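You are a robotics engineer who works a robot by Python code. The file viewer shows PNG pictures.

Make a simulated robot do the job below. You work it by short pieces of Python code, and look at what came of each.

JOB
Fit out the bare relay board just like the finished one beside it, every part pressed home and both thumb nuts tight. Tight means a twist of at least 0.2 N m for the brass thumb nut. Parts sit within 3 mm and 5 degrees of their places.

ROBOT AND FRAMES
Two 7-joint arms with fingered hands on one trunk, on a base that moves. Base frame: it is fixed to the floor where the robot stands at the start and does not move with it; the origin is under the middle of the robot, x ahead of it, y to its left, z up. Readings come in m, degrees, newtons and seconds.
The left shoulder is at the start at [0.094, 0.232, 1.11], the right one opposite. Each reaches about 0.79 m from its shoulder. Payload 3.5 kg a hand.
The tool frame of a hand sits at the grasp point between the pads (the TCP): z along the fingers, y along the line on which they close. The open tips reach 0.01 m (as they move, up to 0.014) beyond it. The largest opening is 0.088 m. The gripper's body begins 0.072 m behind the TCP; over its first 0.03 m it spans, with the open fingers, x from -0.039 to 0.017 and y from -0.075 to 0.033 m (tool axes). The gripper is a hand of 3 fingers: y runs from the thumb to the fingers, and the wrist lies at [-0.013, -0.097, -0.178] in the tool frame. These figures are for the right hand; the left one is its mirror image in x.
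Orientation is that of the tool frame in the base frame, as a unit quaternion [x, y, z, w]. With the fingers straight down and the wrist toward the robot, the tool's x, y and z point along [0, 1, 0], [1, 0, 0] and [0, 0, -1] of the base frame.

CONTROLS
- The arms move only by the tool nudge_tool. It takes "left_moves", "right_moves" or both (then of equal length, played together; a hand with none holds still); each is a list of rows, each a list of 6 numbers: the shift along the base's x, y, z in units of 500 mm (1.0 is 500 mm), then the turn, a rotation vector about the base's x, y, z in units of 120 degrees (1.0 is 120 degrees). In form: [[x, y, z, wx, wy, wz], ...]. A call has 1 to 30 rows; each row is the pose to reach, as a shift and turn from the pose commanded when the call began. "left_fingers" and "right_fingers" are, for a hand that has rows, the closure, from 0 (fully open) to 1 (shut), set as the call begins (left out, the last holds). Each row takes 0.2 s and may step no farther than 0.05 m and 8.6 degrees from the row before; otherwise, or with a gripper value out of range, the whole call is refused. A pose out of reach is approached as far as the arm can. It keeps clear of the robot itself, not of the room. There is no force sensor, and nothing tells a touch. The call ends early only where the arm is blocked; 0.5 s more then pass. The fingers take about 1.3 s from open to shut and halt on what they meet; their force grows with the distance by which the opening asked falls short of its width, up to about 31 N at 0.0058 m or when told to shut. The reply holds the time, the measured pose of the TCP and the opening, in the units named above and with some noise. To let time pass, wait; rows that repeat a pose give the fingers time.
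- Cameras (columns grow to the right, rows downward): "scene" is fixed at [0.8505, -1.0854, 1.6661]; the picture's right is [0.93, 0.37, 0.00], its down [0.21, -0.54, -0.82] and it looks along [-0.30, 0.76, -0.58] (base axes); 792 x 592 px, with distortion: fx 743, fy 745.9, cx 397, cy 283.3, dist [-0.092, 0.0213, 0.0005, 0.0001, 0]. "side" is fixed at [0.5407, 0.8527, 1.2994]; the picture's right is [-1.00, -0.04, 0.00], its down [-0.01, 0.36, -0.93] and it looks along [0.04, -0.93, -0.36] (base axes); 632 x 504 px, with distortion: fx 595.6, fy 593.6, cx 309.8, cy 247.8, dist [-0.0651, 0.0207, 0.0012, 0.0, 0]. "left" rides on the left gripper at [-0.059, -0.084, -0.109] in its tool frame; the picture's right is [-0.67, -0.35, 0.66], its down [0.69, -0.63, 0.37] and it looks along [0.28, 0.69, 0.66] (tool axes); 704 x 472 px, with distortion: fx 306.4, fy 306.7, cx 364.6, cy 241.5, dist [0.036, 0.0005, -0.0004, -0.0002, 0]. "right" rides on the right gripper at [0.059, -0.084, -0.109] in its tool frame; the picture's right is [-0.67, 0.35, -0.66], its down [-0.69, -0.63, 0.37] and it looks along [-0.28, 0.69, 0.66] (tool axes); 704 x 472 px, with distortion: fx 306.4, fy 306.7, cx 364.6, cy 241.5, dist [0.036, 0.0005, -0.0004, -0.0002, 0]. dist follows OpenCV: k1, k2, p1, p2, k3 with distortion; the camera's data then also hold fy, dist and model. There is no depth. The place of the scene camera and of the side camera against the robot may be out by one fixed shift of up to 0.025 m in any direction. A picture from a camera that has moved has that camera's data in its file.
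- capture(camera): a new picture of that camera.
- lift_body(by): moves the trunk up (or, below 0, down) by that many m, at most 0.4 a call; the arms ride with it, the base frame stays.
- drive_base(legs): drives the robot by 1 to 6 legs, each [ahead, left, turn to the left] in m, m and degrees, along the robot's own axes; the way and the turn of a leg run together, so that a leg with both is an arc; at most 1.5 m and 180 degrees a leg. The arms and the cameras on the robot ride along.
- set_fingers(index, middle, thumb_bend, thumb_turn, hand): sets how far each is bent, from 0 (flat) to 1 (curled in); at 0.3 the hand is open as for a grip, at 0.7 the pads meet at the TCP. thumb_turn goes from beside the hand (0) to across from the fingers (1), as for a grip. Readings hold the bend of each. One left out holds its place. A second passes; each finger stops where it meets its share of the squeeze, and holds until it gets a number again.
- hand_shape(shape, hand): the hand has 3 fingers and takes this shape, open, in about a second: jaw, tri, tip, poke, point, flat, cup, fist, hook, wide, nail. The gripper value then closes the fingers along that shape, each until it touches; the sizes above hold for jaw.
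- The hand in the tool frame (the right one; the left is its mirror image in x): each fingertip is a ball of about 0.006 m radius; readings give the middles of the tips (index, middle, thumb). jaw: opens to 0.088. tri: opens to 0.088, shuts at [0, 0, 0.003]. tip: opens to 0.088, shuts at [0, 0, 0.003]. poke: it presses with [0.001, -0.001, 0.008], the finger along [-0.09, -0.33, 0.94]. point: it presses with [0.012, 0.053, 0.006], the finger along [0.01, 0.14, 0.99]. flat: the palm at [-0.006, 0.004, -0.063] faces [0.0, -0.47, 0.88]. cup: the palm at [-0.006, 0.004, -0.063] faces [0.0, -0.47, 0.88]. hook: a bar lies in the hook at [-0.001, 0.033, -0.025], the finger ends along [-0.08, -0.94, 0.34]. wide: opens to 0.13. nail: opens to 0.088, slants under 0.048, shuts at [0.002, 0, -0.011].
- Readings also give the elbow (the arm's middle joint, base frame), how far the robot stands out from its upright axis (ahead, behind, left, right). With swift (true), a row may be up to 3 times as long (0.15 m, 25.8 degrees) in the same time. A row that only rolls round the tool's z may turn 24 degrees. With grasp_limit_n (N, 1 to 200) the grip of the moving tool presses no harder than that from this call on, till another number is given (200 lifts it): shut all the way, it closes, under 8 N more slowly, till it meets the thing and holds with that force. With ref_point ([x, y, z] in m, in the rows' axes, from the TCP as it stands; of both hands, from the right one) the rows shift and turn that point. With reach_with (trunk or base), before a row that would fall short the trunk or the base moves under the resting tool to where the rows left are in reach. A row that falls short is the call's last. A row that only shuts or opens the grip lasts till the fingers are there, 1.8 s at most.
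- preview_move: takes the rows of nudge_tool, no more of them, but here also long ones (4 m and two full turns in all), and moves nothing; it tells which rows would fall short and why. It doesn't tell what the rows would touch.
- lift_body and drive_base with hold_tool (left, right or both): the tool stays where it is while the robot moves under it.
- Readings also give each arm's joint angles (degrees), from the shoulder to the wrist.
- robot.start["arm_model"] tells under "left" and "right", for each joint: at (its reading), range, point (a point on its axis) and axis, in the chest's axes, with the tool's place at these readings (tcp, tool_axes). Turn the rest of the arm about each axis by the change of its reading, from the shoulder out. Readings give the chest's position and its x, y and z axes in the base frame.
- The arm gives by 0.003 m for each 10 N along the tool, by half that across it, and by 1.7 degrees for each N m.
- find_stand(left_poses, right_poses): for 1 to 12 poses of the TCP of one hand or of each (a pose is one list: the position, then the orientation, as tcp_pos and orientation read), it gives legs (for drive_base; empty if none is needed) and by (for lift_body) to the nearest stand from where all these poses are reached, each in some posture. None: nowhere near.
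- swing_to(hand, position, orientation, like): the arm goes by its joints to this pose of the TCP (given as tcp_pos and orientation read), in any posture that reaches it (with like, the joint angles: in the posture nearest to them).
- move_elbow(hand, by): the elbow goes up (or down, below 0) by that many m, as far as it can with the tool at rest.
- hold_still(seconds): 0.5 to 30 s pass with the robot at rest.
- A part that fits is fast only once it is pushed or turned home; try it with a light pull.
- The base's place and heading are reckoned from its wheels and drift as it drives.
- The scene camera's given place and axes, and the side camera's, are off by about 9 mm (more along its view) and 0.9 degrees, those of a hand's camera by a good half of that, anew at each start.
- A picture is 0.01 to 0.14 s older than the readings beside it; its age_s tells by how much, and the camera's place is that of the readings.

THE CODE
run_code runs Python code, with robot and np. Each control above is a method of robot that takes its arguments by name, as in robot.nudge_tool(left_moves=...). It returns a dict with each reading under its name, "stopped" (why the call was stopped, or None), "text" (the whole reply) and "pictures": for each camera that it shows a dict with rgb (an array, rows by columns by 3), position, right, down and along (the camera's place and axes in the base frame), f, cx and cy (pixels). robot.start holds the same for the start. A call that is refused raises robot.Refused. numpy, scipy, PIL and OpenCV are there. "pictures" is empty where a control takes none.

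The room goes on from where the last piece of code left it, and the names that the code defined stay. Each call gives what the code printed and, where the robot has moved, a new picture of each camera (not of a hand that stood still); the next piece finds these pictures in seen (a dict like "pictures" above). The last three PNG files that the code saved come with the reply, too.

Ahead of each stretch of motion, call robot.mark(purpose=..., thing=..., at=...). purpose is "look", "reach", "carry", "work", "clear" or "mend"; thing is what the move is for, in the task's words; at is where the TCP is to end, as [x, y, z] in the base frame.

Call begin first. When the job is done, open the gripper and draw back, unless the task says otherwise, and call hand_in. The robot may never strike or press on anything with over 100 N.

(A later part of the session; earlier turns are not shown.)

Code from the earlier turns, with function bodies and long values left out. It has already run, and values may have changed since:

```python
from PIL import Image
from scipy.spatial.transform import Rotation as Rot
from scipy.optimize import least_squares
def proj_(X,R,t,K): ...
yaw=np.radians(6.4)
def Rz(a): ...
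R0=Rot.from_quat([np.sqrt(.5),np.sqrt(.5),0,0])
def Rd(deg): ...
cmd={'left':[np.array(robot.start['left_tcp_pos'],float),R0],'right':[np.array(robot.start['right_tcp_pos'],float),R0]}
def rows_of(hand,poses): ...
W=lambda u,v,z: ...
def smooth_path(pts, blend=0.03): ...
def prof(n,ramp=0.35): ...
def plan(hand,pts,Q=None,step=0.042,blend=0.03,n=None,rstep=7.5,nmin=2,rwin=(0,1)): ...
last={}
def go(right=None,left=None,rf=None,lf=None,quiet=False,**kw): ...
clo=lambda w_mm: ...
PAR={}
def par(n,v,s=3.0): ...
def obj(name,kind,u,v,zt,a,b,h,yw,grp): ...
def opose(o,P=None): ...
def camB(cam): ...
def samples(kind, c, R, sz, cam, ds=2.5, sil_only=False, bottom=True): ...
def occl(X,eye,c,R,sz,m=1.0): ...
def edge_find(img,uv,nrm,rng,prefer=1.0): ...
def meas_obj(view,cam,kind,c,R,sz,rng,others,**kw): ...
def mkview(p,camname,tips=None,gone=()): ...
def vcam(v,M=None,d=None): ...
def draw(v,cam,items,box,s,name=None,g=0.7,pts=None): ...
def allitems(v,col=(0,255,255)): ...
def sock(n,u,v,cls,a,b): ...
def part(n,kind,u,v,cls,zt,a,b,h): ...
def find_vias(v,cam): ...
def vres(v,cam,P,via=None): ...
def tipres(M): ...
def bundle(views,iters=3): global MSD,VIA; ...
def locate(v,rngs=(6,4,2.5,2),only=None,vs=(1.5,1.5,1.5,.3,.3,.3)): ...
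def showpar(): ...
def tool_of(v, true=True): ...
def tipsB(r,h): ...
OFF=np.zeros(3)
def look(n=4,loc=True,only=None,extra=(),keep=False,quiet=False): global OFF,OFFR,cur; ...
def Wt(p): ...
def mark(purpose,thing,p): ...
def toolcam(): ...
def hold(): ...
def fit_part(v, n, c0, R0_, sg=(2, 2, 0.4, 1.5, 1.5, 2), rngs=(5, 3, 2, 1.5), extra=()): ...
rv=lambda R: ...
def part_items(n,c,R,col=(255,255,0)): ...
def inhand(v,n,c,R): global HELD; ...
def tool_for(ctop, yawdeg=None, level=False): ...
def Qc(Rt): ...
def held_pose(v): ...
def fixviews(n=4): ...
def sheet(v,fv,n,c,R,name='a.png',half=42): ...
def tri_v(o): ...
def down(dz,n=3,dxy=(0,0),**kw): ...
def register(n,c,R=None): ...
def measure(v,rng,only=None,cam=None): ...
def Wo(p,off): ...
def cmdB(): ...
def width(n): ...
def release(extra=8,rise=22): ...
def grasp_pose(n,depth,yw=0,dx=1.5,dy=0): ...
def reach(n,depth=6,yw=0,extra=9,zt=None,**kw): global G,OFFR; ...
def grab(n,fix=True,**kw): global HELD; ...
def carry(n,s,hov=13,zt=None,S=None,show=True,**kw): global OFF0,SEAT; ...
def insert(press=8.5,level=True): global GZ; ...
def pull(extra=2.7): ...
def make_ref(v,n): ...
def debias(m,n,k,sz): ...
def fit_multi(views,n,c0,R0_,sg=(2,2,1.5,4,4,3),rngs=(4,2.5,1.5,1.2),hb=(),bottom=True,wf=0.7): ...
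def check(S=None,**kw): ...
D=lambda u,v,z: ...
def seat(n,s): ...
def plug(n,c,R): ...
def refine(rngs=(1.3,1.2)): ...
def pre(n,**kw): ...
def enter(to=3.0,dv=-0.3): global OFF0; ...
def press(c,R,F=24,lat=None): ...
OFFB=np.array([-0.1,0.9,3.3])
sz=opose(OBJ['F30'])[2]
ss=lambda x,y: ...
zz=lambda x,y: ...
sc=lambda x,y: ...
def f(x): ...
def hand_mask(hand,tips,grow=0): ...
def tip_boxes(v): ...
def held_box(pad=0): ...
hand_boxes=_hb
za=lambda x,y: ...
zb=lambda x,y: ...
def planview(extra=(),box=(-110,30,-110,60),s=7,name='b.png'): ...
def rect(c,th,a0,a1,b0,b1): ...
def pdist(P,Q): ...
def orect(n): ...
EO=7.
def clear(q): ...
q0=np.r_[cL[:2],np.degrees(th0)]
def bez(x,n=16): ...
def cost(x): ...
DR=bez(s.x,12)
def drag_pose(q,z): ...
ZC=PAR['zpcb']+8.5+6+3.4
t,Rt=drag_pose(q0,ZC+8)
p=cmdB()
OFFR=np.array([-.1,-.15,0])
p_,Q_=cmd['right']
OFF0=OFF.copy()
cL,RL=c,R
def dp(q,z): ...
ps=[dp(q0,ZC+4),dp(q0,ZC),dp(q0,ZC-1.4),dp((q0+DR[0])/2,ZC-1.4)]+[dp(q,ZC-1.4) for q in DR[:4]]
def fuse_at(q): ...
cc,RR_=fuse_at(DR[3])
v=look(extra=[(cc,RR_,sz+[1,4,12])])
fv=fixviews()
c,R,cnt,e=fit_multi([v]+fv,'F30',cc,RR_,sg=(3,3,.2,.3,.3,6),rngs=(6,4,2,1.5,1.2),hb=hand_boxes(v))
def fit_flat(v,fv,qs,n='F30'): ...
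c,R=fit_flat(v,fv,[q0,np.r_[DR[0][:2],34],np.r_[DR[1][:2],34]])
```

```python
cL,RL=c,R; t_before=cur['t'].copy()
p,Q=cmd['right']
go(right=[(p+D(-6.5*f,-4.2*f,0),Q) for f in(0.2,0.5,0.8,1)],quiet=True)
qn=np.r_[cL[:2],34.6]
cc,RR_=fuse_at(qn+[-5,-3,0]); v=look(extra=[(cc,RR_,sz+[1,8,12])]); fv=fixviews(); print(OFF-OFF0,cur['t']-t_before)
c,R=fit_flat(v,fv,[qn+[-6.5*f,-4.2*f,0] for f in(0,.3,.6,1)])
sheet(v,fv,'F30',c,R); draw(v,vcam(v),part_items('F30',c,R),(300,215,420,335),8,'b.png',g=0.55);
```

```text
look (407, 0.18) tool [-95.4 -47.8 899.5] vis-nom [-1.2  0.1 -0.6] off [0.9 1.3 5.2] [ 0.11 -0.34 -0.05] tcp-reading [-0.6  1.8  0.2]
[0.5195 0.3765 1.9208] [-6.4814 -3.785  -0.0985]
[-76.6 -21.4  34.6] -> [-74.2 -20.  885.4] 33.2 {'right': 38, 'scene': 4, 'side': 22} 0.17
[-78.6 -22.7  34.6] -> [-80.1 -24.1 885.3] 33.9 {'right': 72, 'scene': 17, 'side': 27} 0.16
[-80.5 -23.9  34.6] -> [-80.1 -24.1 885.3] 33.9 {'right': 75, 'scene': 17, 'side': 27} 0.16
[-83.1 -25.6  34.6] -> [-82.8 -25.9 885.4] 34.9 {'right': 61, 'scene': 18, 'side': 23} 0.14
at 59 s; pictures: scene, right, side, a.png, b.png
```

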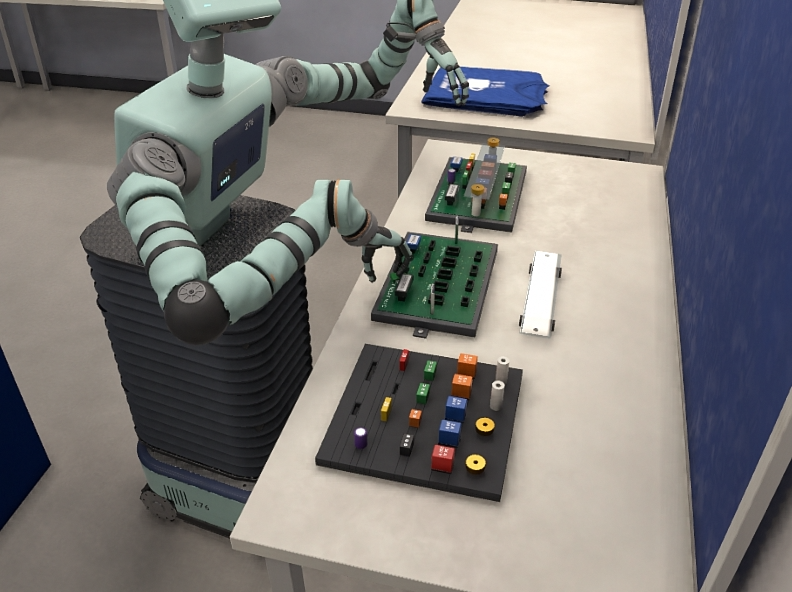

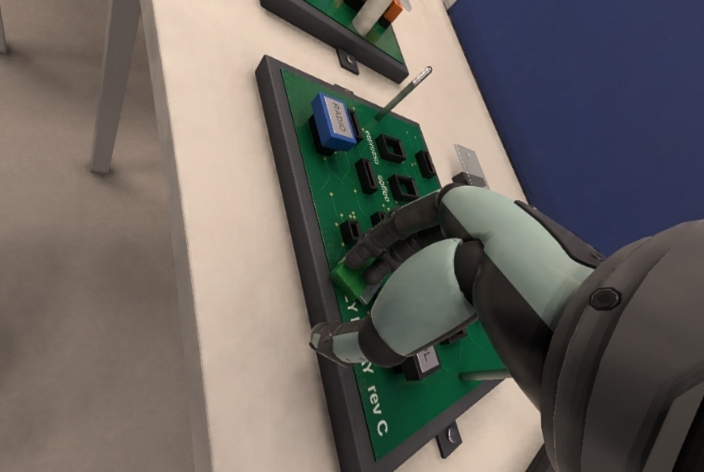

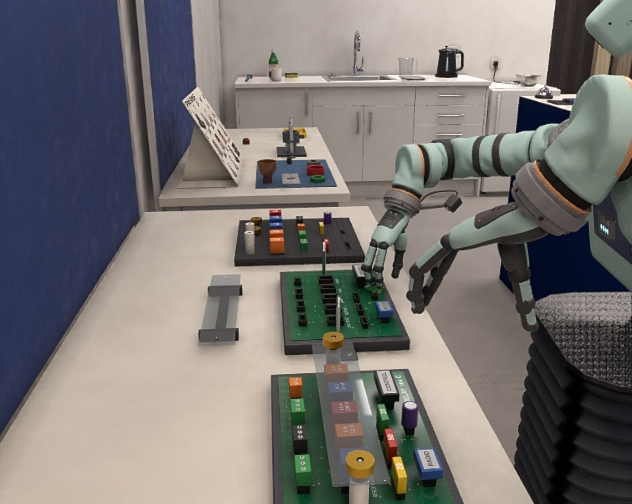

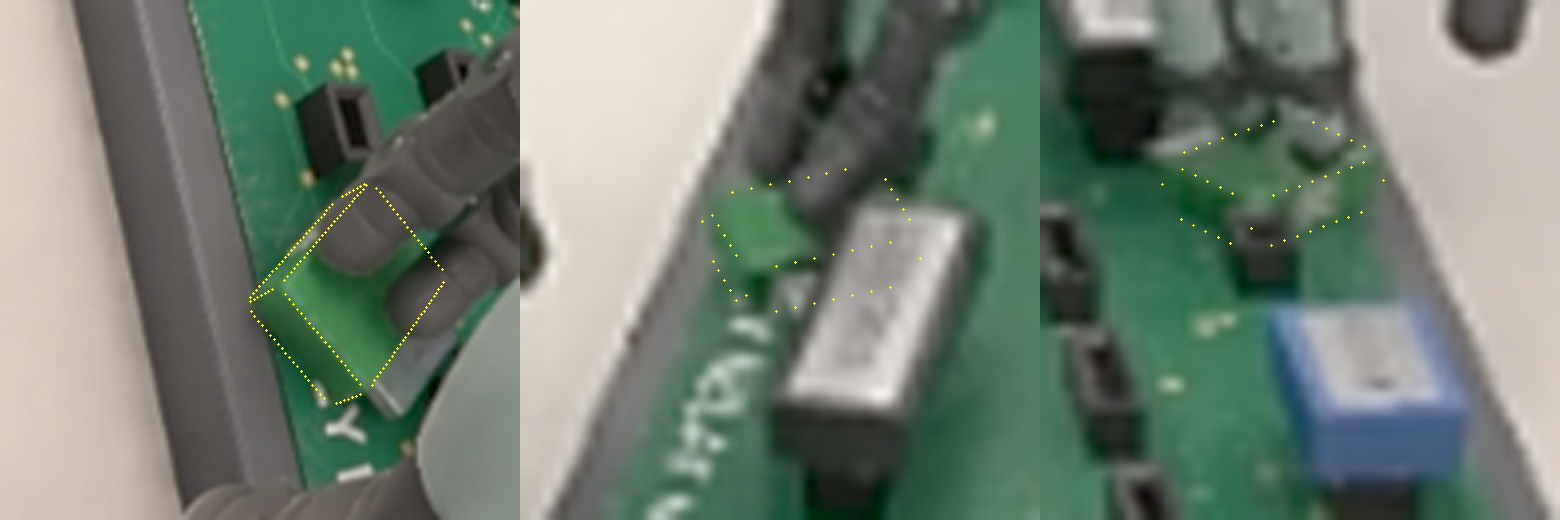

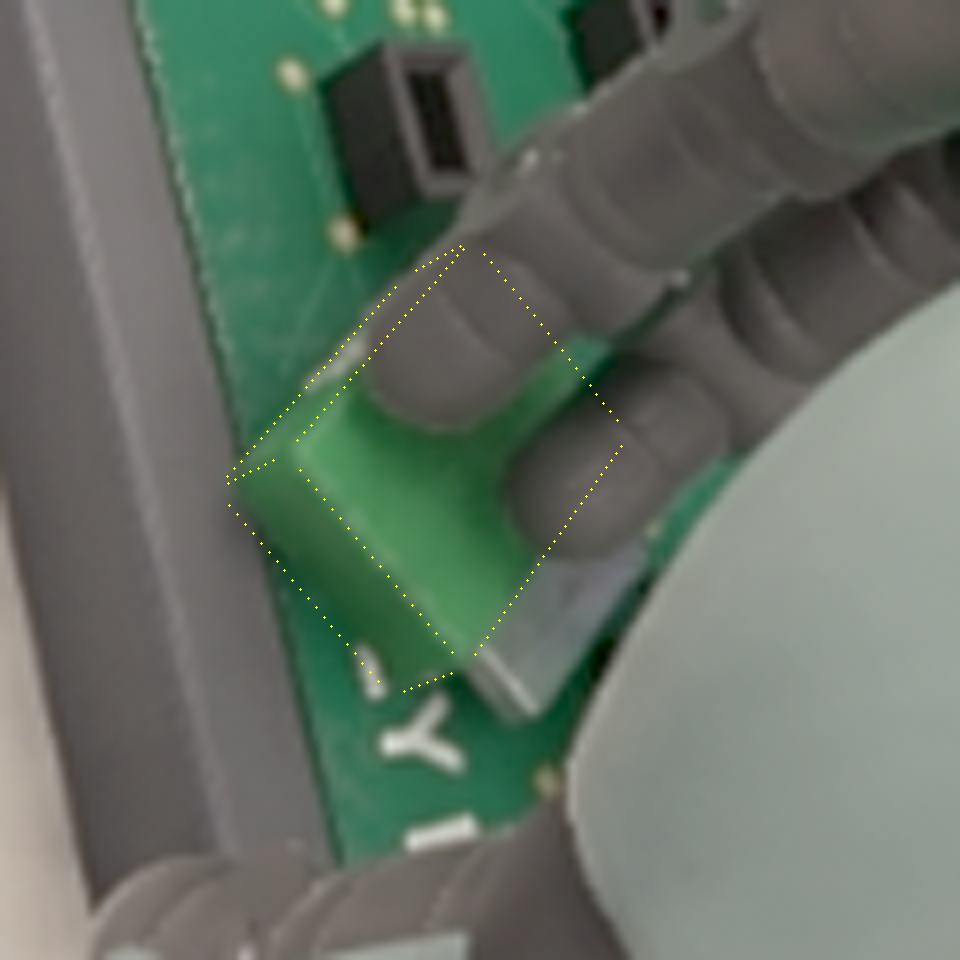

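```python
cL,RL=fuse_at([-80.1,-24.1,33.9])
def tilt_pose(c,R,s=8,xo=0,ang=45,tipc=(0,0,3)):
    a=np.radians(ang); zt=-(np.cos(a)*R[:,0]+np.sin(a)*R[:,2]); yt=R[:,1]; Rt=np.c_[np.cross(yt,zt),yt,zt]
    return c-R[:,2]*s+R[:,0]*xo-Rt@np.array(tipc,float),Rt
mark('mend','green 30 fuse',tilt_pose(cL,RL)[0])
go(right=plan('right',[cmd['right'][0]+[0,0,0.03]],n=3),quiet=True)
r=robot.hand_shape(shape='tip',hand='right'); last.update(r); print(r['right_fingertips'],r['right_bend'],r['right_grip_width'])
OFFR=np.array([-.1,-.15,0])
t1,R1=tilt_pose(cL,RL,xo=2.1); t2,R2=tilt_pose(seat('F30','sF0'),np.eye(3),xo=2.1)
for seq in ([(t1+[0,0,25],R1),(t1,R1)],[(t1+[0,0,25],R1),(t1,R1),(t1+[0,0,40],R1),(t1+[0,0,45],Rz(np.radians(60))@R0.as_matrix()),(t2+[0,0,30],R2),(t2,R2)]):
    print(robot.preview_move(right_moves=rows_of('right',[(Wo(t,OFFB),Qc(Rt)) for t,Rt in seq]))['text'])
fv=fixviews()
a=draw(fv[0],vcam(fv[0]),[],(335,205,435,305),6); b=draw(fv[1],vcam(fv[1]),[],(335,200,435,300),6); Image.fromarray(np.hstack([a,b])).save('a.png')
```

```text
[[-0.0004, 0.0486, 0.0021], [-0.0083, -0.003, -0.0362], [0.0003, -0.0498, 0.0013]] [0.3, 0.91, 0.33, 0.98] 0.0832
every row is in reach
right fingertips at the last pose, as now bent (base frame): [[0.513, -0.033, 0.887], [0.459, -0.05, 0.92], [0.437, -0.096, 0.888]]
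every row is in reach
right fingertips at the last pose, as now bent (base frame): [[0.508, 0.015, 0.903], [0.546, -0.033, 0.924], [0.52, -0.083, 0.903]]
at 61 s; pictures: scene, right, side, a.png
```

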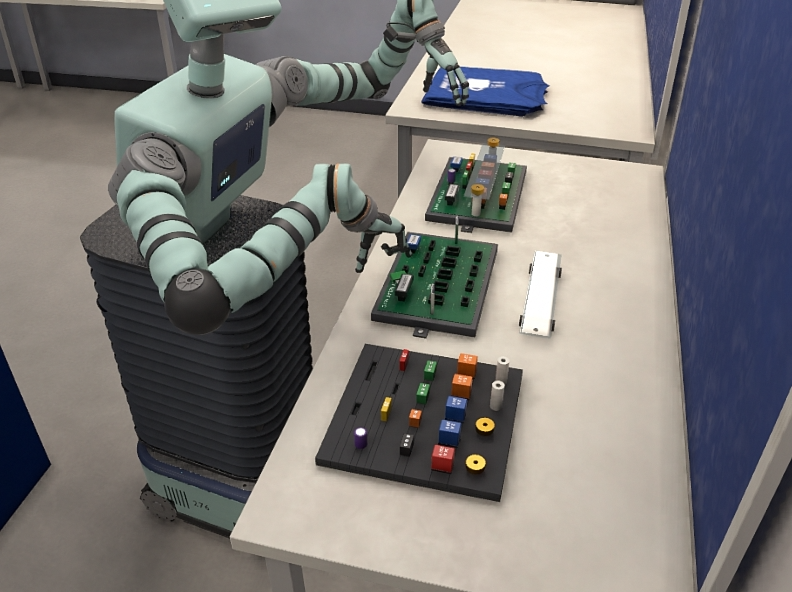

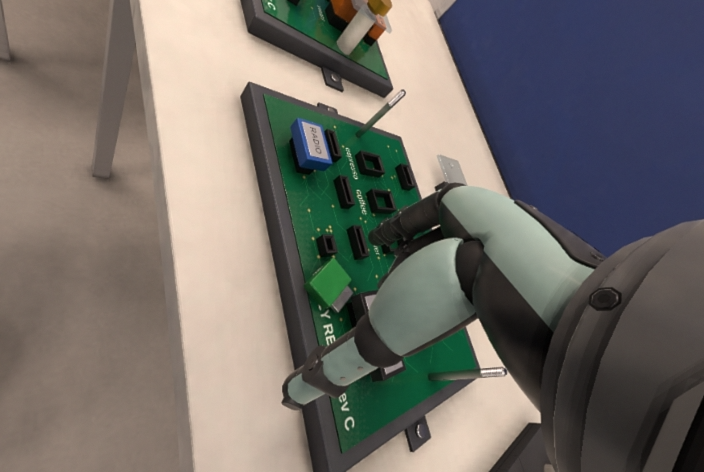

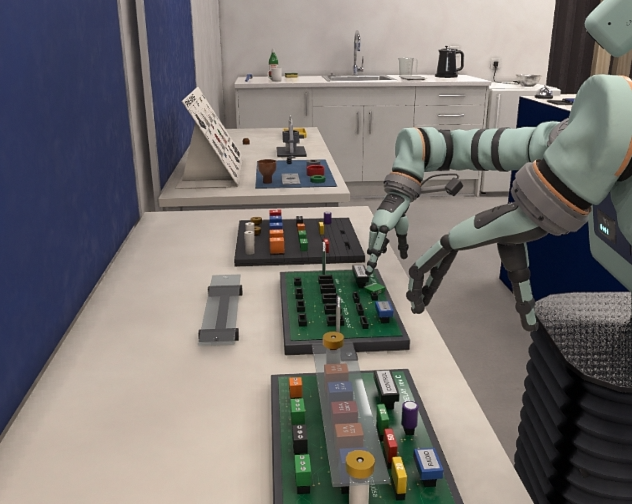

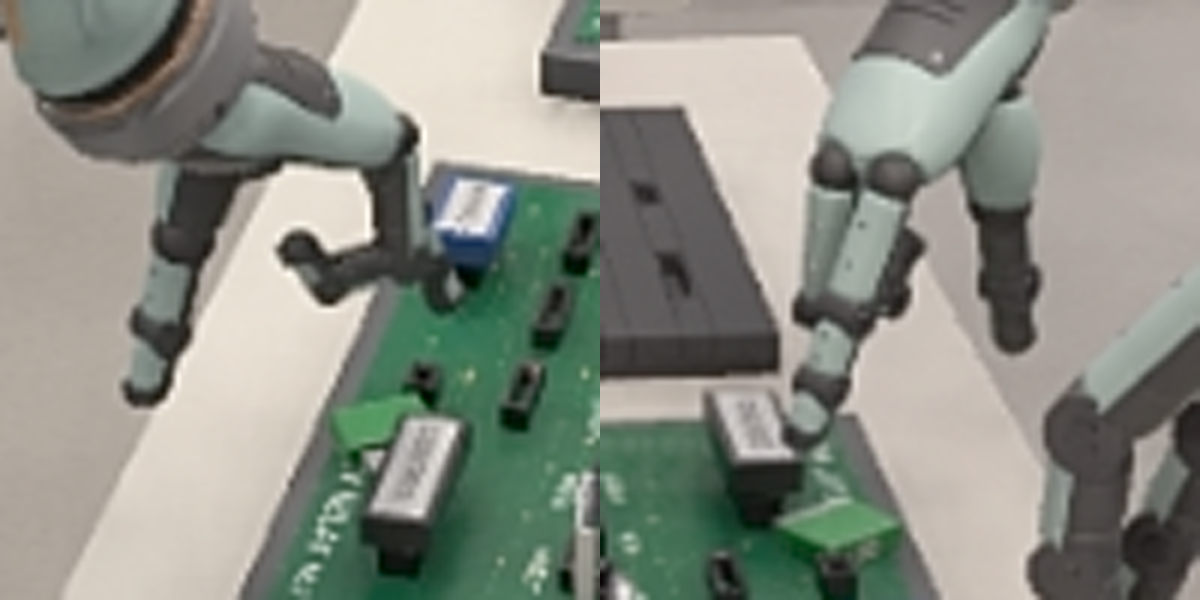

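```python
v=look(extra=[(cL,RL,sz+[1,4,12])],keep=True); fv=fixviews()
cL,RL=fit_flat(v,fv,[[-80.1,-24.1,33.9],[-79,-23,33.9]])
cL,RL=fuse_at([cL[0],cL[1],np.degrees(np.arctan2(RL[1,1],RL[0,1]))])
t1,R1=tilt_pose(cL,RL,xo=2.1); OFFR=np.array([-.1,-.15,0])
p=cmdB()
go(right=plan('right',[Wo(t1+[0,0,38],OFFB),Wo(t1+[0,0,16],OFFB)],Qc(R1),rwin=(0,0.85),blend=0.02),rf=clo(35))
print(last['right_fingertips'],last['right_bend'])
v=look(extra=[(cL,RL,sz+[1,1,12])],keep=True); fv=fixviews()
c,R,cnt,e=fit_multi([v]+fv,'F30',cL,RL,sg=(2,2,.2,.3,.3,4),rngs=(3,2,1.5,1.2),hb=tip_boxes(v)); print(c-cL,rv(R@RL.T),cnt,e)
print('tips in fuse frame',(v['t']+v['tips']@v['Rt'].T-c)@R)
sheet(v,fv,'F30',c,R); draw(v,vcam(v),part_items('F30',c,R),(260,215,420,375),6,'b.png',g=0.55,pts=proj_(v['tips'],*toolcam()));
```

```text
look (474, 0.18) tool [-95.6 -49.  927.5] vis-nom [-0.1 -1.2  0.6] off [0.7 0.2 3.3] [-0.03 -0.14 -0.09] tcp-reading [-1.1  1.9 -1.5]
[-80.1 -24.1  33.9] -> [-80.  -24.  885.5] 33.7 {'right': 134, 'scene': 22, 'side': 41} 0.16
[-79.  -23.   33.9] -> [-79.9 -24.  885.5] 33.7 {'right': 134, 'scene': 22, 'side': 41} 0.16
t=63.2 stop None cmdB [-76.6 -29.8 902.3] err [-0.   1.7  4. ] rot [-0.17  0.08  0.32] w 0.0364
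[[-0.0001, 0.0237, 0.0034], [-0.0075, -0.0027, -0.04], [0.0, -0.024, 0.0019]] [0.54, 0.93, 0.54, 1.0]
look (641, 0.23) tool [-76.3 -28.6 906.5] vis-nom [-0.6 -0.7 -0. ] off [0.3 1.2 4.2] [-0.18 -0.03  0.26] tcp-reading [-0.3  0.4 -0.2]
[-0.5964  0.3084 -0.1159] [-2.9108 -1.1527 -0.1278] {'right': 163, 'scene': 21, 'side': 32} 0.22
tips in fuse frame [[ 18.6267  24.3689  -9.7281]
 [ 55.6121  -2.5218  13.6011]
 [ 19.2417 -23.3447  -8.9632]]
at 63 s; pictures: scene, right, side, a.png, b.png
```

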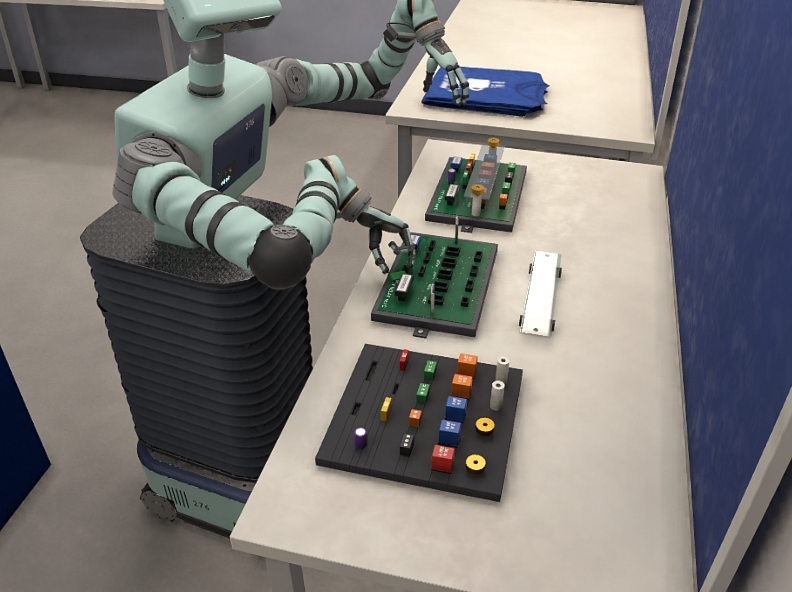

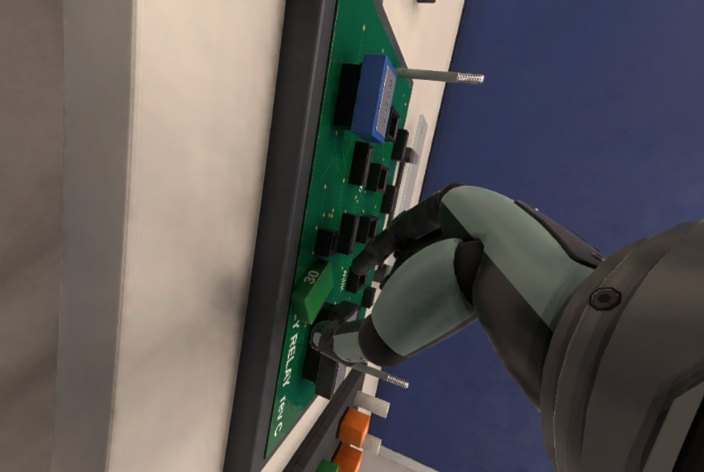

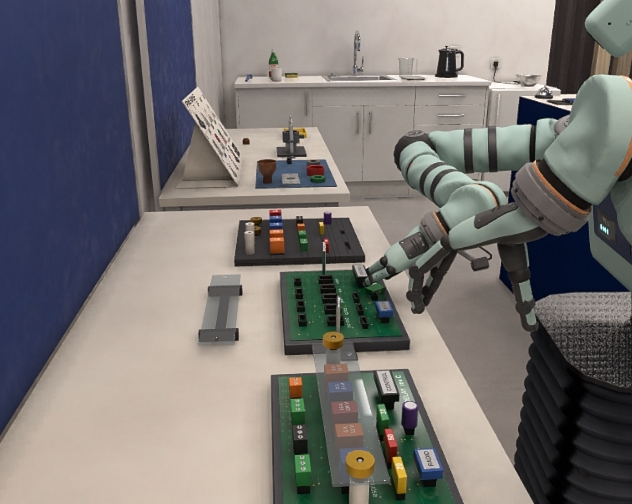

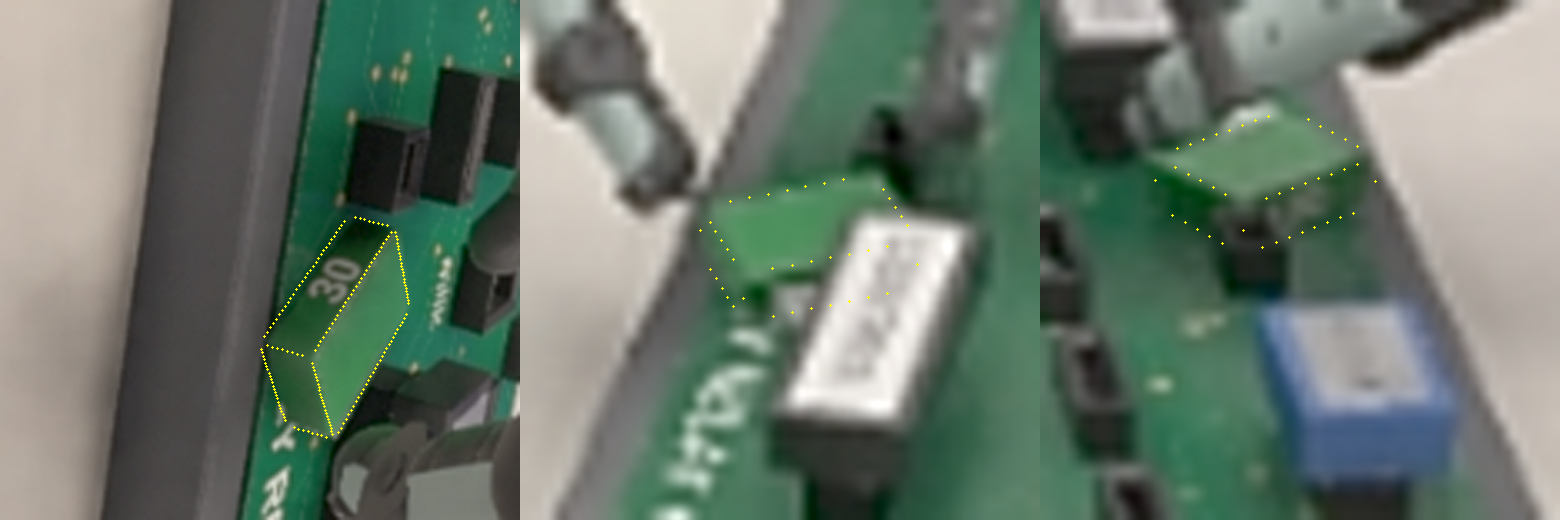

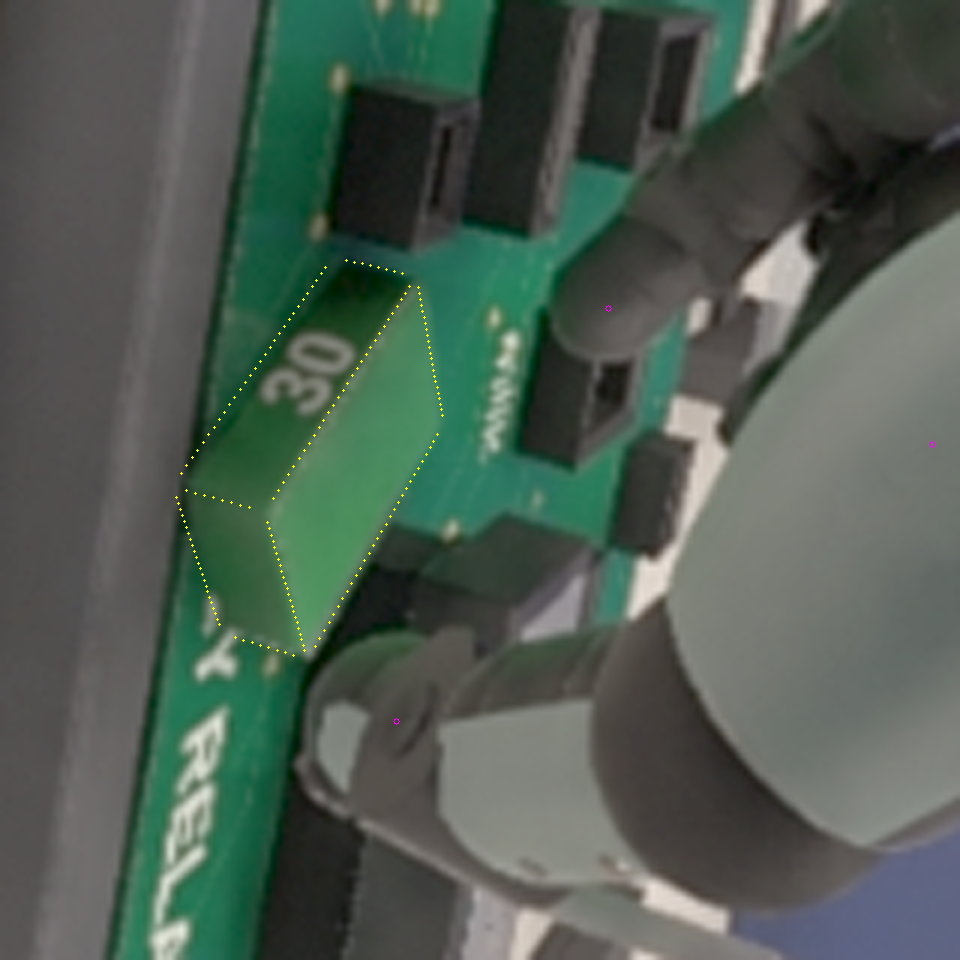

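```python
t2,R2=tilt_pose(seat('F30','sF0'),Rz(np.pi),xo=2.1); print(t2,R2)
seq=[(t1,R1),(t1+[0,0,45],R1),(t1+[0,0,50],Rz(np.radians(-30))@R0.as_matrix()),(t2+[0,0,30],R2),(t2,R2)]
r=robot.preview_move(right_moves=rows_of('right',[(Wo(t,OFFB),Qc(Rt)) for t,Rt in seq])); print(r['text'])
print(last['right_joint angles'],last['right_elbow'])
```

```text
[-41.6001  -3.748  905.0339] [[ 0.7071 -0.      0.7071]
 [-0.     -1.     -0.    ]
 [ 0.7071  0.     -0.7071]]
right hand would fall short: row 4, 5 (row 4: the arm would meet the robot's body; short by 0.031 m and 55.0 degrees; another posture of the arm reaches the last pose; with reach_with the robot looks for a place from which the rows are in reach)
right fingertips at the last pose, as now bent (base frame): [[0.511, -0.057, 0.902], [0.473, -0.035, 0.927], [0.505, -0.01, 0.903]]
[88.6, 39.2, -78.8, 128.5, 75.0, -132.1, 94.7] [0.3807, -0.3207, 1.0668]
at 63 s; pictures: scene, side
```

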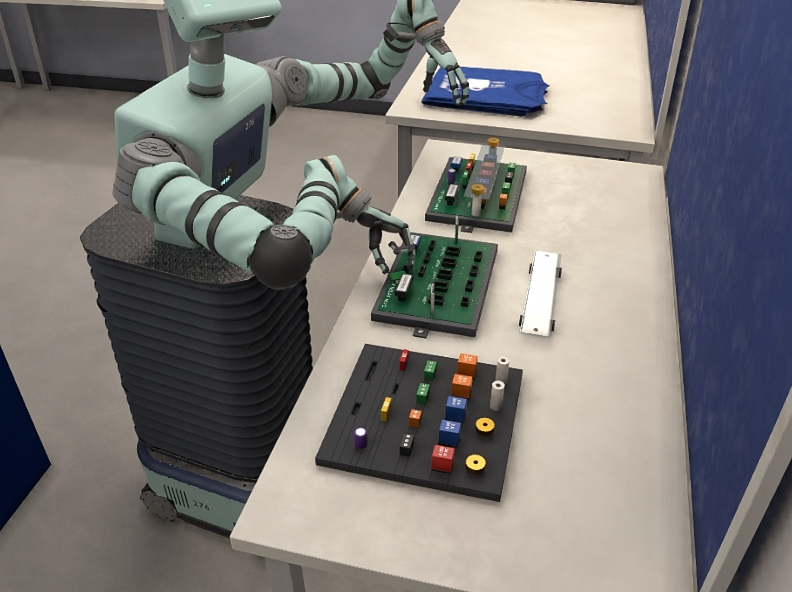

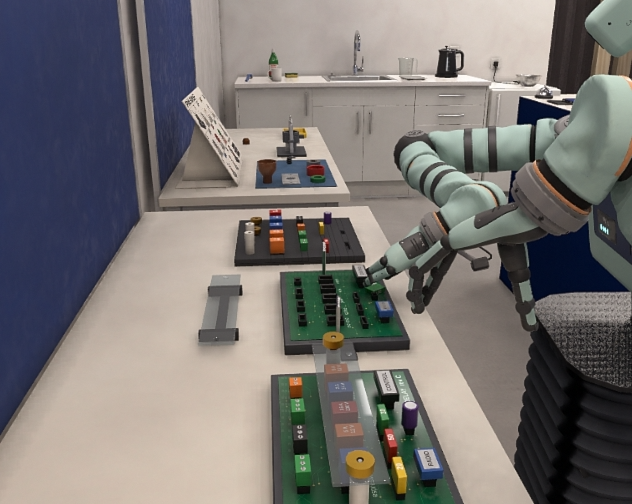

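```python
def Rtool(psi,roll):
    # heading of tool y (deg) and lean (deg, positive = wrist to the left of tool y)
    return Rz(np.radians(psi))@Rot.from_rotvec([-np.radians(roll),0,0]).as_matrix()@R0.as_matrix()
print(np.abs(Rtool(33.7,45)-R1).max(),np.abs(Rtool(-90,-45)-R2).max())
def pv(seq): return robot.preview_move(right_moves=rows_of('right',[(Wo(t,OFFB),Qc(Rt)) for t,Rt in seq]))['text'].split('\n')[0]
up=t1+[0,0,50]
print('A',pv([(up,R1),(up,Rtool(34,-45)),(up,Rtool(0,-45)),(up,Rtool(-30,-45)),(up,Rtool(-60,-45)),(t2+[0,0,30],Rtool(-75,-45)),(t2,R2)]))
print('B',pv([(up,R1),(up,Rtool(0,45)),(up,Rtool(-30,20)),(up,Rtool(-60,0)),(up,Rtool(-90,0)),(t2+[0,0,30],Rtool(-90,-20)),(t2,R2)]))
far=up+[120,-60,60]
print('C',pv([(up,R1),(far,Rtool(0,0)),(far,Rtool(-45,-45)),(far,Rtool(-90,-45)),(t2+[0,0,30],R2),(t2,R2)]))
far=up+[60,-300,100]
print('D',pv([(up,R1),(far,Rtool(0,0)),(far,Rtool(-45,-45)),(far,Rtool(-90,-45)),(t2+[0,0,60],R2),(t2,R2)]))
print('E',pv([(up,R1),(up,Rtool(34,-45)),(up,Rtool(0,-60)),(up,Rtool(-45,-60)),(up,Rtool(-90,-60)),(t2,Rtool(-90,-55))]))
# joint-space view
AM=robot.start['arm_model']['right']
def fk(q):
    R=np.eye(3); t=np.zeros(3); pts=[]
    for a,p,ax,x in zip(AM['at'],AM['point'],AM['axis'],q):
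        p=np.array(p); ax=np.array(ax)/np.linalg.norm(ax); Rj=Rot.from_rotvec(ax*np.radians(x-a)).as_matrix(); pts.append(R@p+t); t=t+R@(p-Rj@p); R=R@Rj
    Cx=np.array(last['chest axes']).T; cp=np.array(last['chest position'])
    return cp+Cx@(R@np.array(AM['tcp'])+t),Cx@R@np.array(AM['tool_axes']).T,[cp+Cx@p for p in pts]
print(fk(last['right_joint angles'])[0],last['right_tcp_pos'])
rng_=np.array(AM['range']); rs=np.random.RandomState(0); sol=[]
tp,Rp=W(*t2),Rz(yaw)@R2
for i in range(60):
    f=lambda q:np.r_[(fk(q)[0]-tp)*300,np.degrees(Rot.from_matrix(fk(q)[1]@Rp.T).as_rotvec())]
    s=least_squares(f,rng_[:,0]+rs.rand(7)*(rng_[:,1]-rng_[:,0]),bounds=(rng_[:,0],rng_[:,1]),max_nfev=40)
    if s.cost<0.05: sol.append(np.r_[np.round(s.x),np.round(fk(s.x)[2][3],2)])
for x in sorted(sol,key=lambda x:(x[5]>0,x[2])): print(x)
```

```text
0.0005616102657388655 3.4450928483976665e-16
A right hand would fall short: row 7 (row 7: the arm would meet the robot's body; short by 0.008 m and 4.0 degrees; another posture of the arm reaches the last pose; with reach_with the robot looks for a place from which the rows are in reach)
B right hand would fall short: row 6, 7 (row 6: the arm would meet the robot's body; short by 0.029 m and 15.0 degrees; another posture of the arm reaches the last pose; with reach_with the robot looks for a place from which the rows are in reach)
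C right hand would fall short: row 5, 6 (row 5: the arm would meet the robot's body; short by 0.034 m and 0.0 degrees; another posture of the arm reaches the last pose; with reach_with the robot looks for a place from which the rows are in reach)
D right hand would fall short: row 5, 6 (row 5: the arm would meet the robot's body; short by 0.05 m and 0.0 degrees; another posture of the arm reaches the last pose; with reach_with the robot looks for a place from which the rows are in reach)
E every row is in reach
[ 0.4723 -0.0625  0.9076] [0.475, -0.0636, 0.9063]
[ 107.     25.    -96.    107.    119.   -149.    -96.      0.4    -0.22    1.13]
[ 106.     25.    -94.    107.    121.   -153.    -94.      0.4    -0.22    1.13]
[ 105.     25.    -94.    107.    121.   -153.    -94.      0.4    -0.22    1.13]
[  43.    -10.    -35.    106.     21.   -164.   -172.      0.23   -0.14    0.85]
[  43.    -10.    -35.    105.     21.   -164.   -172.      0.23   -0.14    0.85]
[  43.    -10.    -35.    106.     21.   -164.   -172.      0.23   -0.14    0.85]
[  43.    -10.    -35.    106.     21.   -164.   -172.      0.24   -0.14    0.85]
[  43.    -10.    -35.    106.     21.   -164.   -172.      0.23   -0.14    0.85]
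[  40.    -15.    -32.    105.      2.   -149.    171.      0.22   -0.12    0.84]
[  40.    -15.    -32.    105.      3.   -150.    172.      0.22   -0.12    0.84]
[  40.    -15.    -31.    105.      2.   -149.    171.      0.21   -0.12    0.84]
[  37.    -20.    -29.    105.    -12.   -138.    159.      0.2    -0.1     0.84]
[  37.    -20.    -29.    105.    -12.   -138.    160.      0.2    -0.1     0.84]
[  36.    -21.    -28.    105.    -14.   -136.    158.      0.19   -0.1     0.84]
[  36.    -22.    -28.    105.    -17.   -134.    156.      0.19   -0.1     0.84]
[  35.    -23.    -27.    105.    -18.   -133.    154.      0.18   -0.09    0.84]
[  35.    -23.    -27.    105.    -18.   -133.    155.      0.18   -0.09    0.84]
[ 126.     20.   -114.    107.   -144.    115.     -6.      0.37   -0.17    1.22]
[ 124.     20.   -113.    107.   -146.    117.     -8.      0.37   -0.17    1.21]
[ 121.     22.   -109.    107.   -152.    122.    -12.      0.38   -0.18    1.2 ]
[ 117.     23.   -106.    107.   -160.    130.    -18.      0.39   -0.19    1.18]
[ 118.     23.   -106.    107.   -158.    129.    -17.      0.39   -0.19    1.18]
[ 115.     23.   -104.    107.   -163.    133.    -21.      0.39   -0.2     1.17]
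[102.    25.   -91.   108.   162.   161.   -51.     0.4   -0.23   1.11]
[  43.    -10.    -34.    106.     52.    163.   -140.      0.23   -0.14    0.85]
[  43.    -12.    -34.    105.     55.    159.   -138.      0.23   -0.14    0.84]
[  43.    -11.    -34.    106.     53.    162.   -139.      0.23   -0.14    0.84]
[  40.    -16.    -31.    105.     61.    147.   -130.      0.21   -0.12    0.84]
[  39.    -17.    -30.    105.     61.    144.   -128.      0.21   -0.11    0.84]
[  38.    -18.    -30.    105.     62.    143.   -128.      0.2    -0.11    0.84]
[  37.    -20.    -29.    105.     63.    138.   -125.      0.19   -0.1     0.84]
[  35.    -22.    -27.    105.     64.    133.   -123.      0.19   -0.09    0.84]
at 63 s; pictures: scene, side
```

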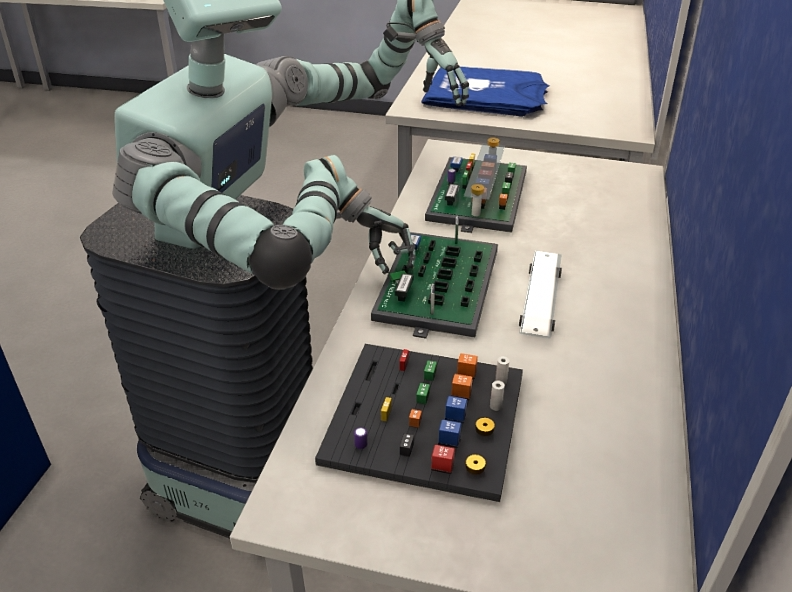

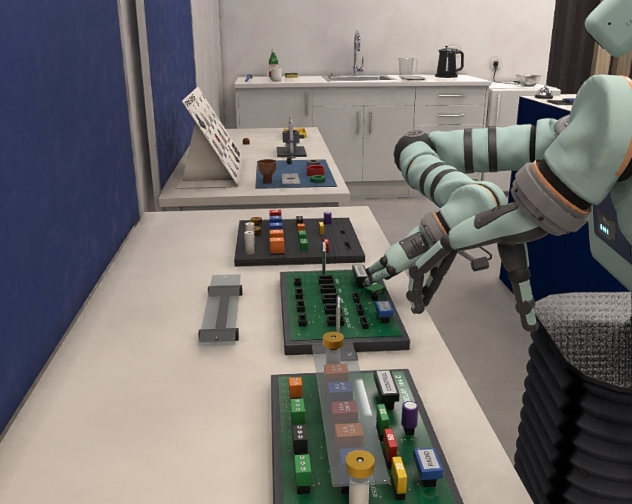

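```python
OFF0=OFF.copy(); OFFR0=OFFR.copy()
t1,R1=tilt_pose(cL,RL,xo=2.2,ang=35,s=8.5,tipc=(0,0,2.7))
t2,R2=tilt_pose(seat('F30','sF0'),Rz(np.pi),xo=2.2,ang=35,s=8.5,tipc=(0,0,2.7)); print(np.abs(Rtool(-90,-55)-R2).max())
up=t1+[0,0,50]
print(pv([(t1,R1),(up,R1),(up,Rtool(20,-30)),(up,Rtool(-10,-55)),(up,Rtool(-50,-58)),(t2+[0,0,30],Rtool(-80,-57)),(t2+[0,0,12],R2),(t2-[0,0,8],R2)]))
mark('mend','green 30 fuse',t1)
ps=plan('right',[Wo(t1+[0,0,7],OFF0)],Qc(R1),n=3); Q=ps[-1][1]; ps+=[(Wo(t1+[0,0,z],OFF0),Q) for z in(3,0.4)]
go(right=ps)
v=look(extra=[(cL,RL,sz+[1,1,12])],keep=True); fv=fixviews()
c,R,cnt,e=fit_multi([v]+fv,'F30',cL,RL,sg=(2,2,.2,.3,.3,4),rngs=(3,2,1.5,1.2),hb=tip_boxes(v)); print(c-cL,rv(R@RL.T),cnt,e)
print('tips in fuse frame',(v['t']+v['tips']@v['Rt'].T-cL)@RL)
sheet(v,fv,'F30',cL,RL); draw(v,vcam(v),part_items('F30',cL,RL),(280,225,410,365),7,'b.png',g=0.55,pts=proj_(v['tips'],*toolcam()));
```

```text
3.4450928483976665e-16
right hand would fall short: row 8 (row 8: the arm would meet the robot's body; short by 0.02 m and 0.0 degrees; another posture of the arm reaches the last pose; with reach_with the robot looks for a place from which the rows are in reach)
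t=64.7 stop None cmdB [-76.4 -31.1 886. ] err [-1.8  1.3  2.1] rot [-0.18 -0.1   0.1 ] w 0.0366
look (532, 0.25) tool [-76.3 -30.1 890.3] vis-nom [-0.2 -0.5  1.1] off [0.1 1.  4.3] [-0.19 -0.35 -0.01] tcp-reading [-1.9  0.3 -2.2]
[-0.3257  0.4364 -0.0389] [-1.8428 -0.9962 -0.017 ] {'right': 88, 'scene': 14, 'side': 23} 0.16
tips in fuse frame [[  1.955   24.1603  -9.346 ]
 [ 41.949   -3.1371   9.8858]
 [  3.2829 -24.3408  -8.0275]]
at 65 s; pictures: scene, right, side, a.png, b.png
```

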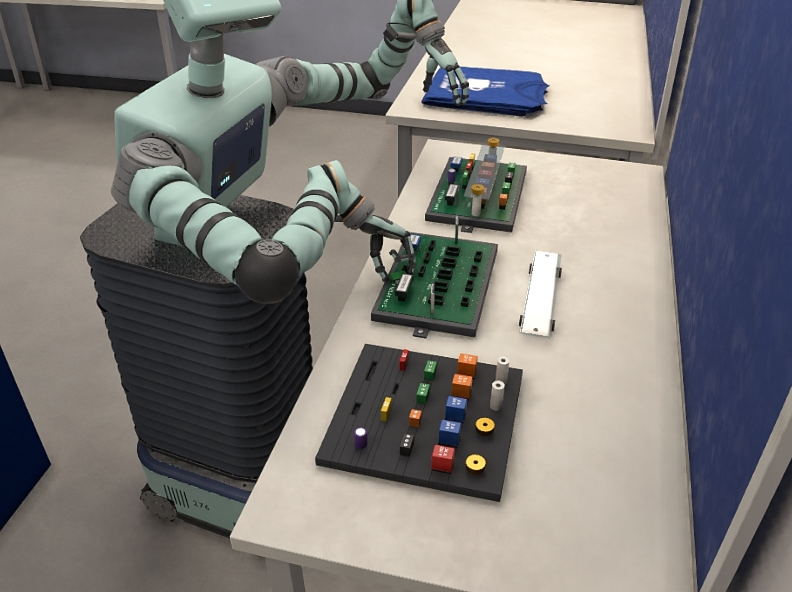

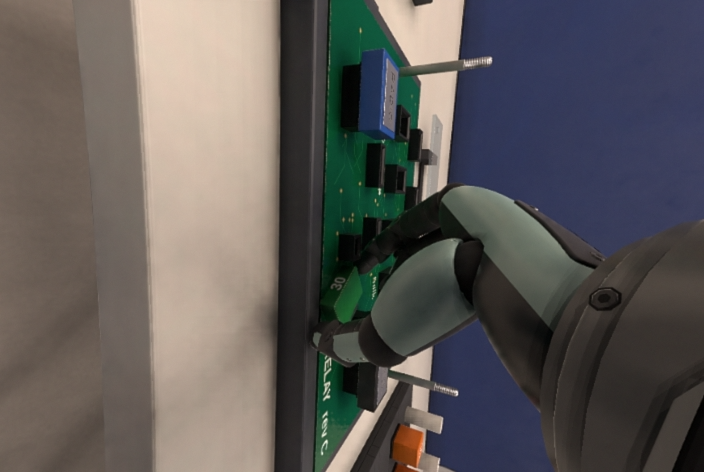

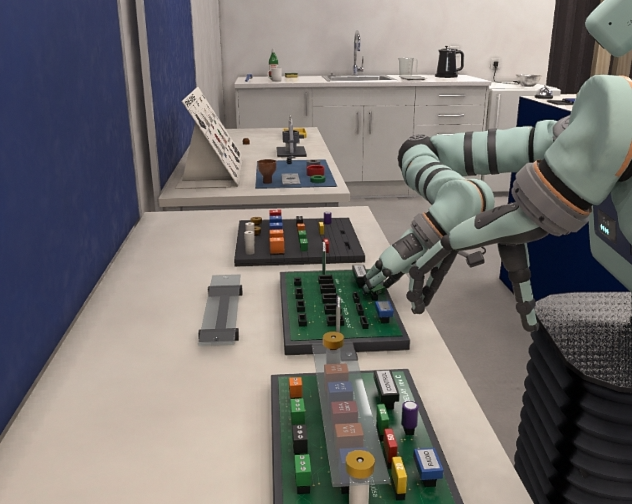

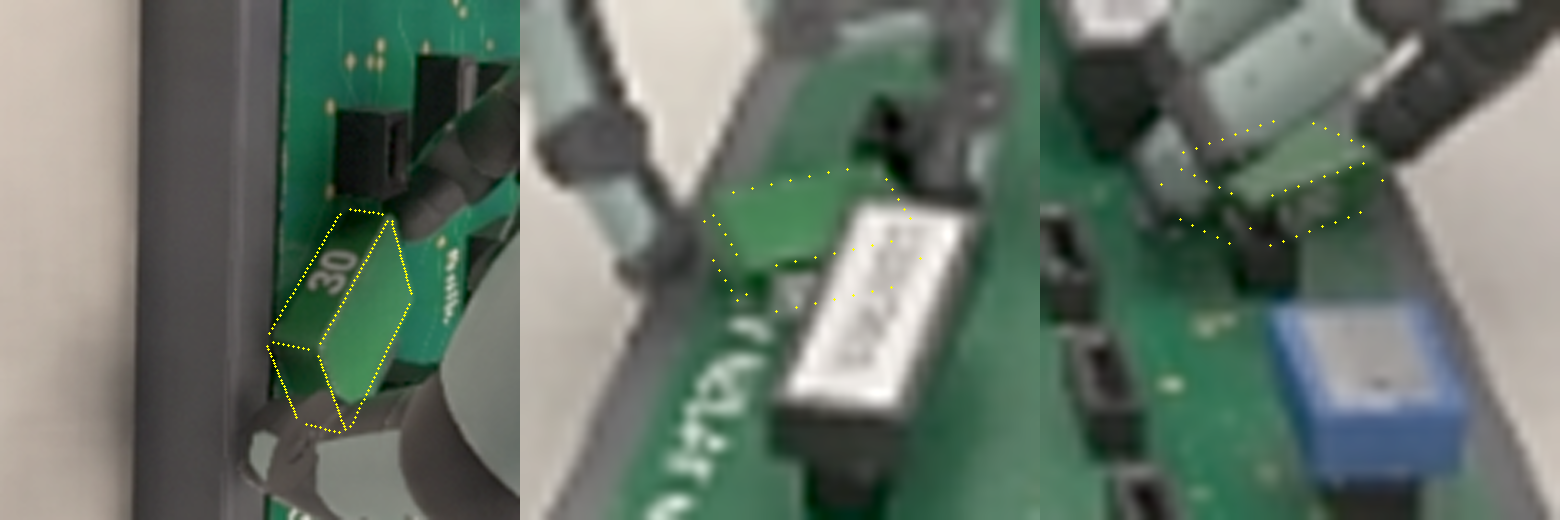

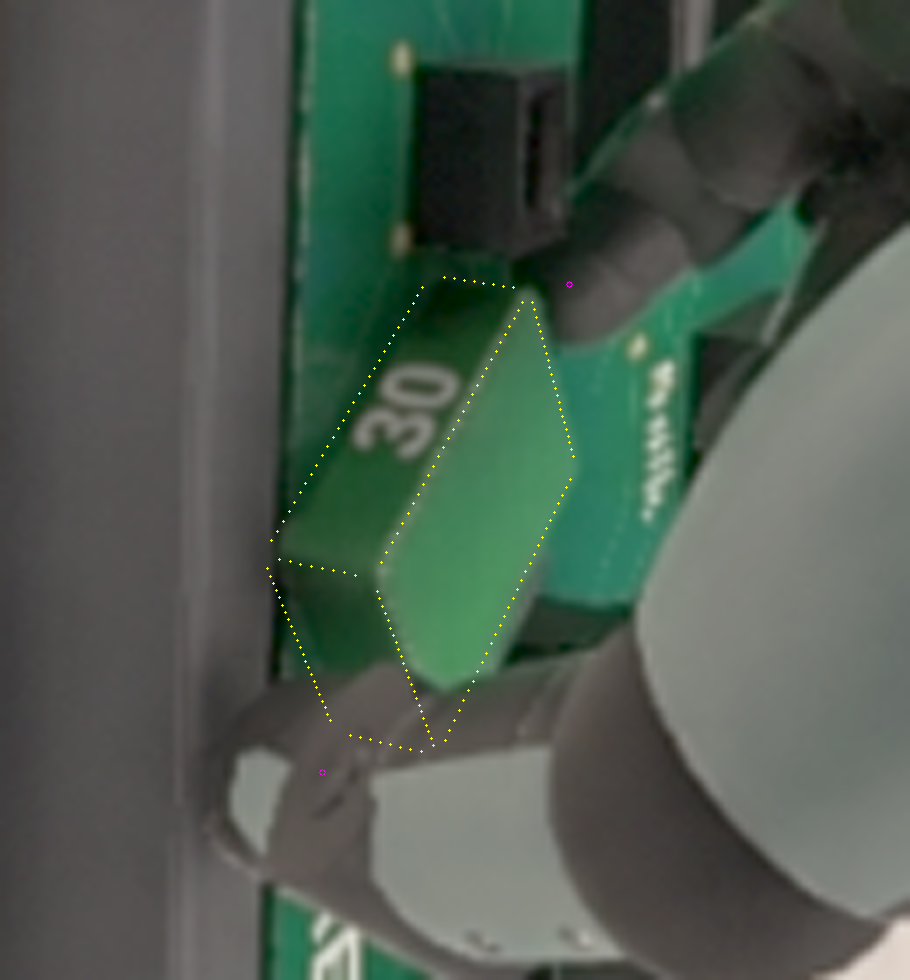

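```python
S=seat('F30','sF0')
for ang in (35,30,25):
  t2,R2=tilt_pose(S,Rz(np.pi),xo=2.2,ang=ang,s=8.5,tipc=(0,0,2.7)); rl=-(90-ang)
  for nm,mid in dict(a=[(up,Rtool(20,-30)),(up,Rtool(-10,rl)),(up,Rtool(-50,rl-3)),(t2+[0,0,30],Rtool(-80,rl-2))],
                   b=[(up,Rtool(0,0)),(up,Rtool(0,-60)),(up,Rtool(-45,-65)),(up,Rtool(-90,-65))],
                   c=[(up,Rtool(-10,-10)),(t2+[0,0,20],Rtool(-50,rl))]).items():
    print(ang,nm,pv([(up,R1)]+mid+[(t2+[0,0,z],R2) for z in(13,8,4,0,-4,-8)])[:150])
print(robot.find_stand(right_poses=[list(map(float,np.r_[W(*t2),Qc(R2).as_quat()]))])['text'])
```

```text
35 a right hand would fall short: row 8, 10, 11 (row 8: the arm would meet the robot's body; short by 0.006 m and 0.0 degrees; another posture of the arm r
35 b right hand would fall short: row 6, 7, 8, 9, 10, 11 (row 6: the arm would meet the robot's body; short by 0.005 m and 1.0 degrees; another posture of 
35 c right hand would fall short: row 6, 8 (row 6: the arm would meet the robot's body; short by 0.006 m and 0.0 degrees; another posture of the arm reache
30 a every row is in reach
30 b every row is in reach
30 c every row is in reach
25 a every row is in reach
25 b every row is in reach
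25 c every row is in reach
legs: []
by: 0.0
at 65 s; pictures: scene, side
```

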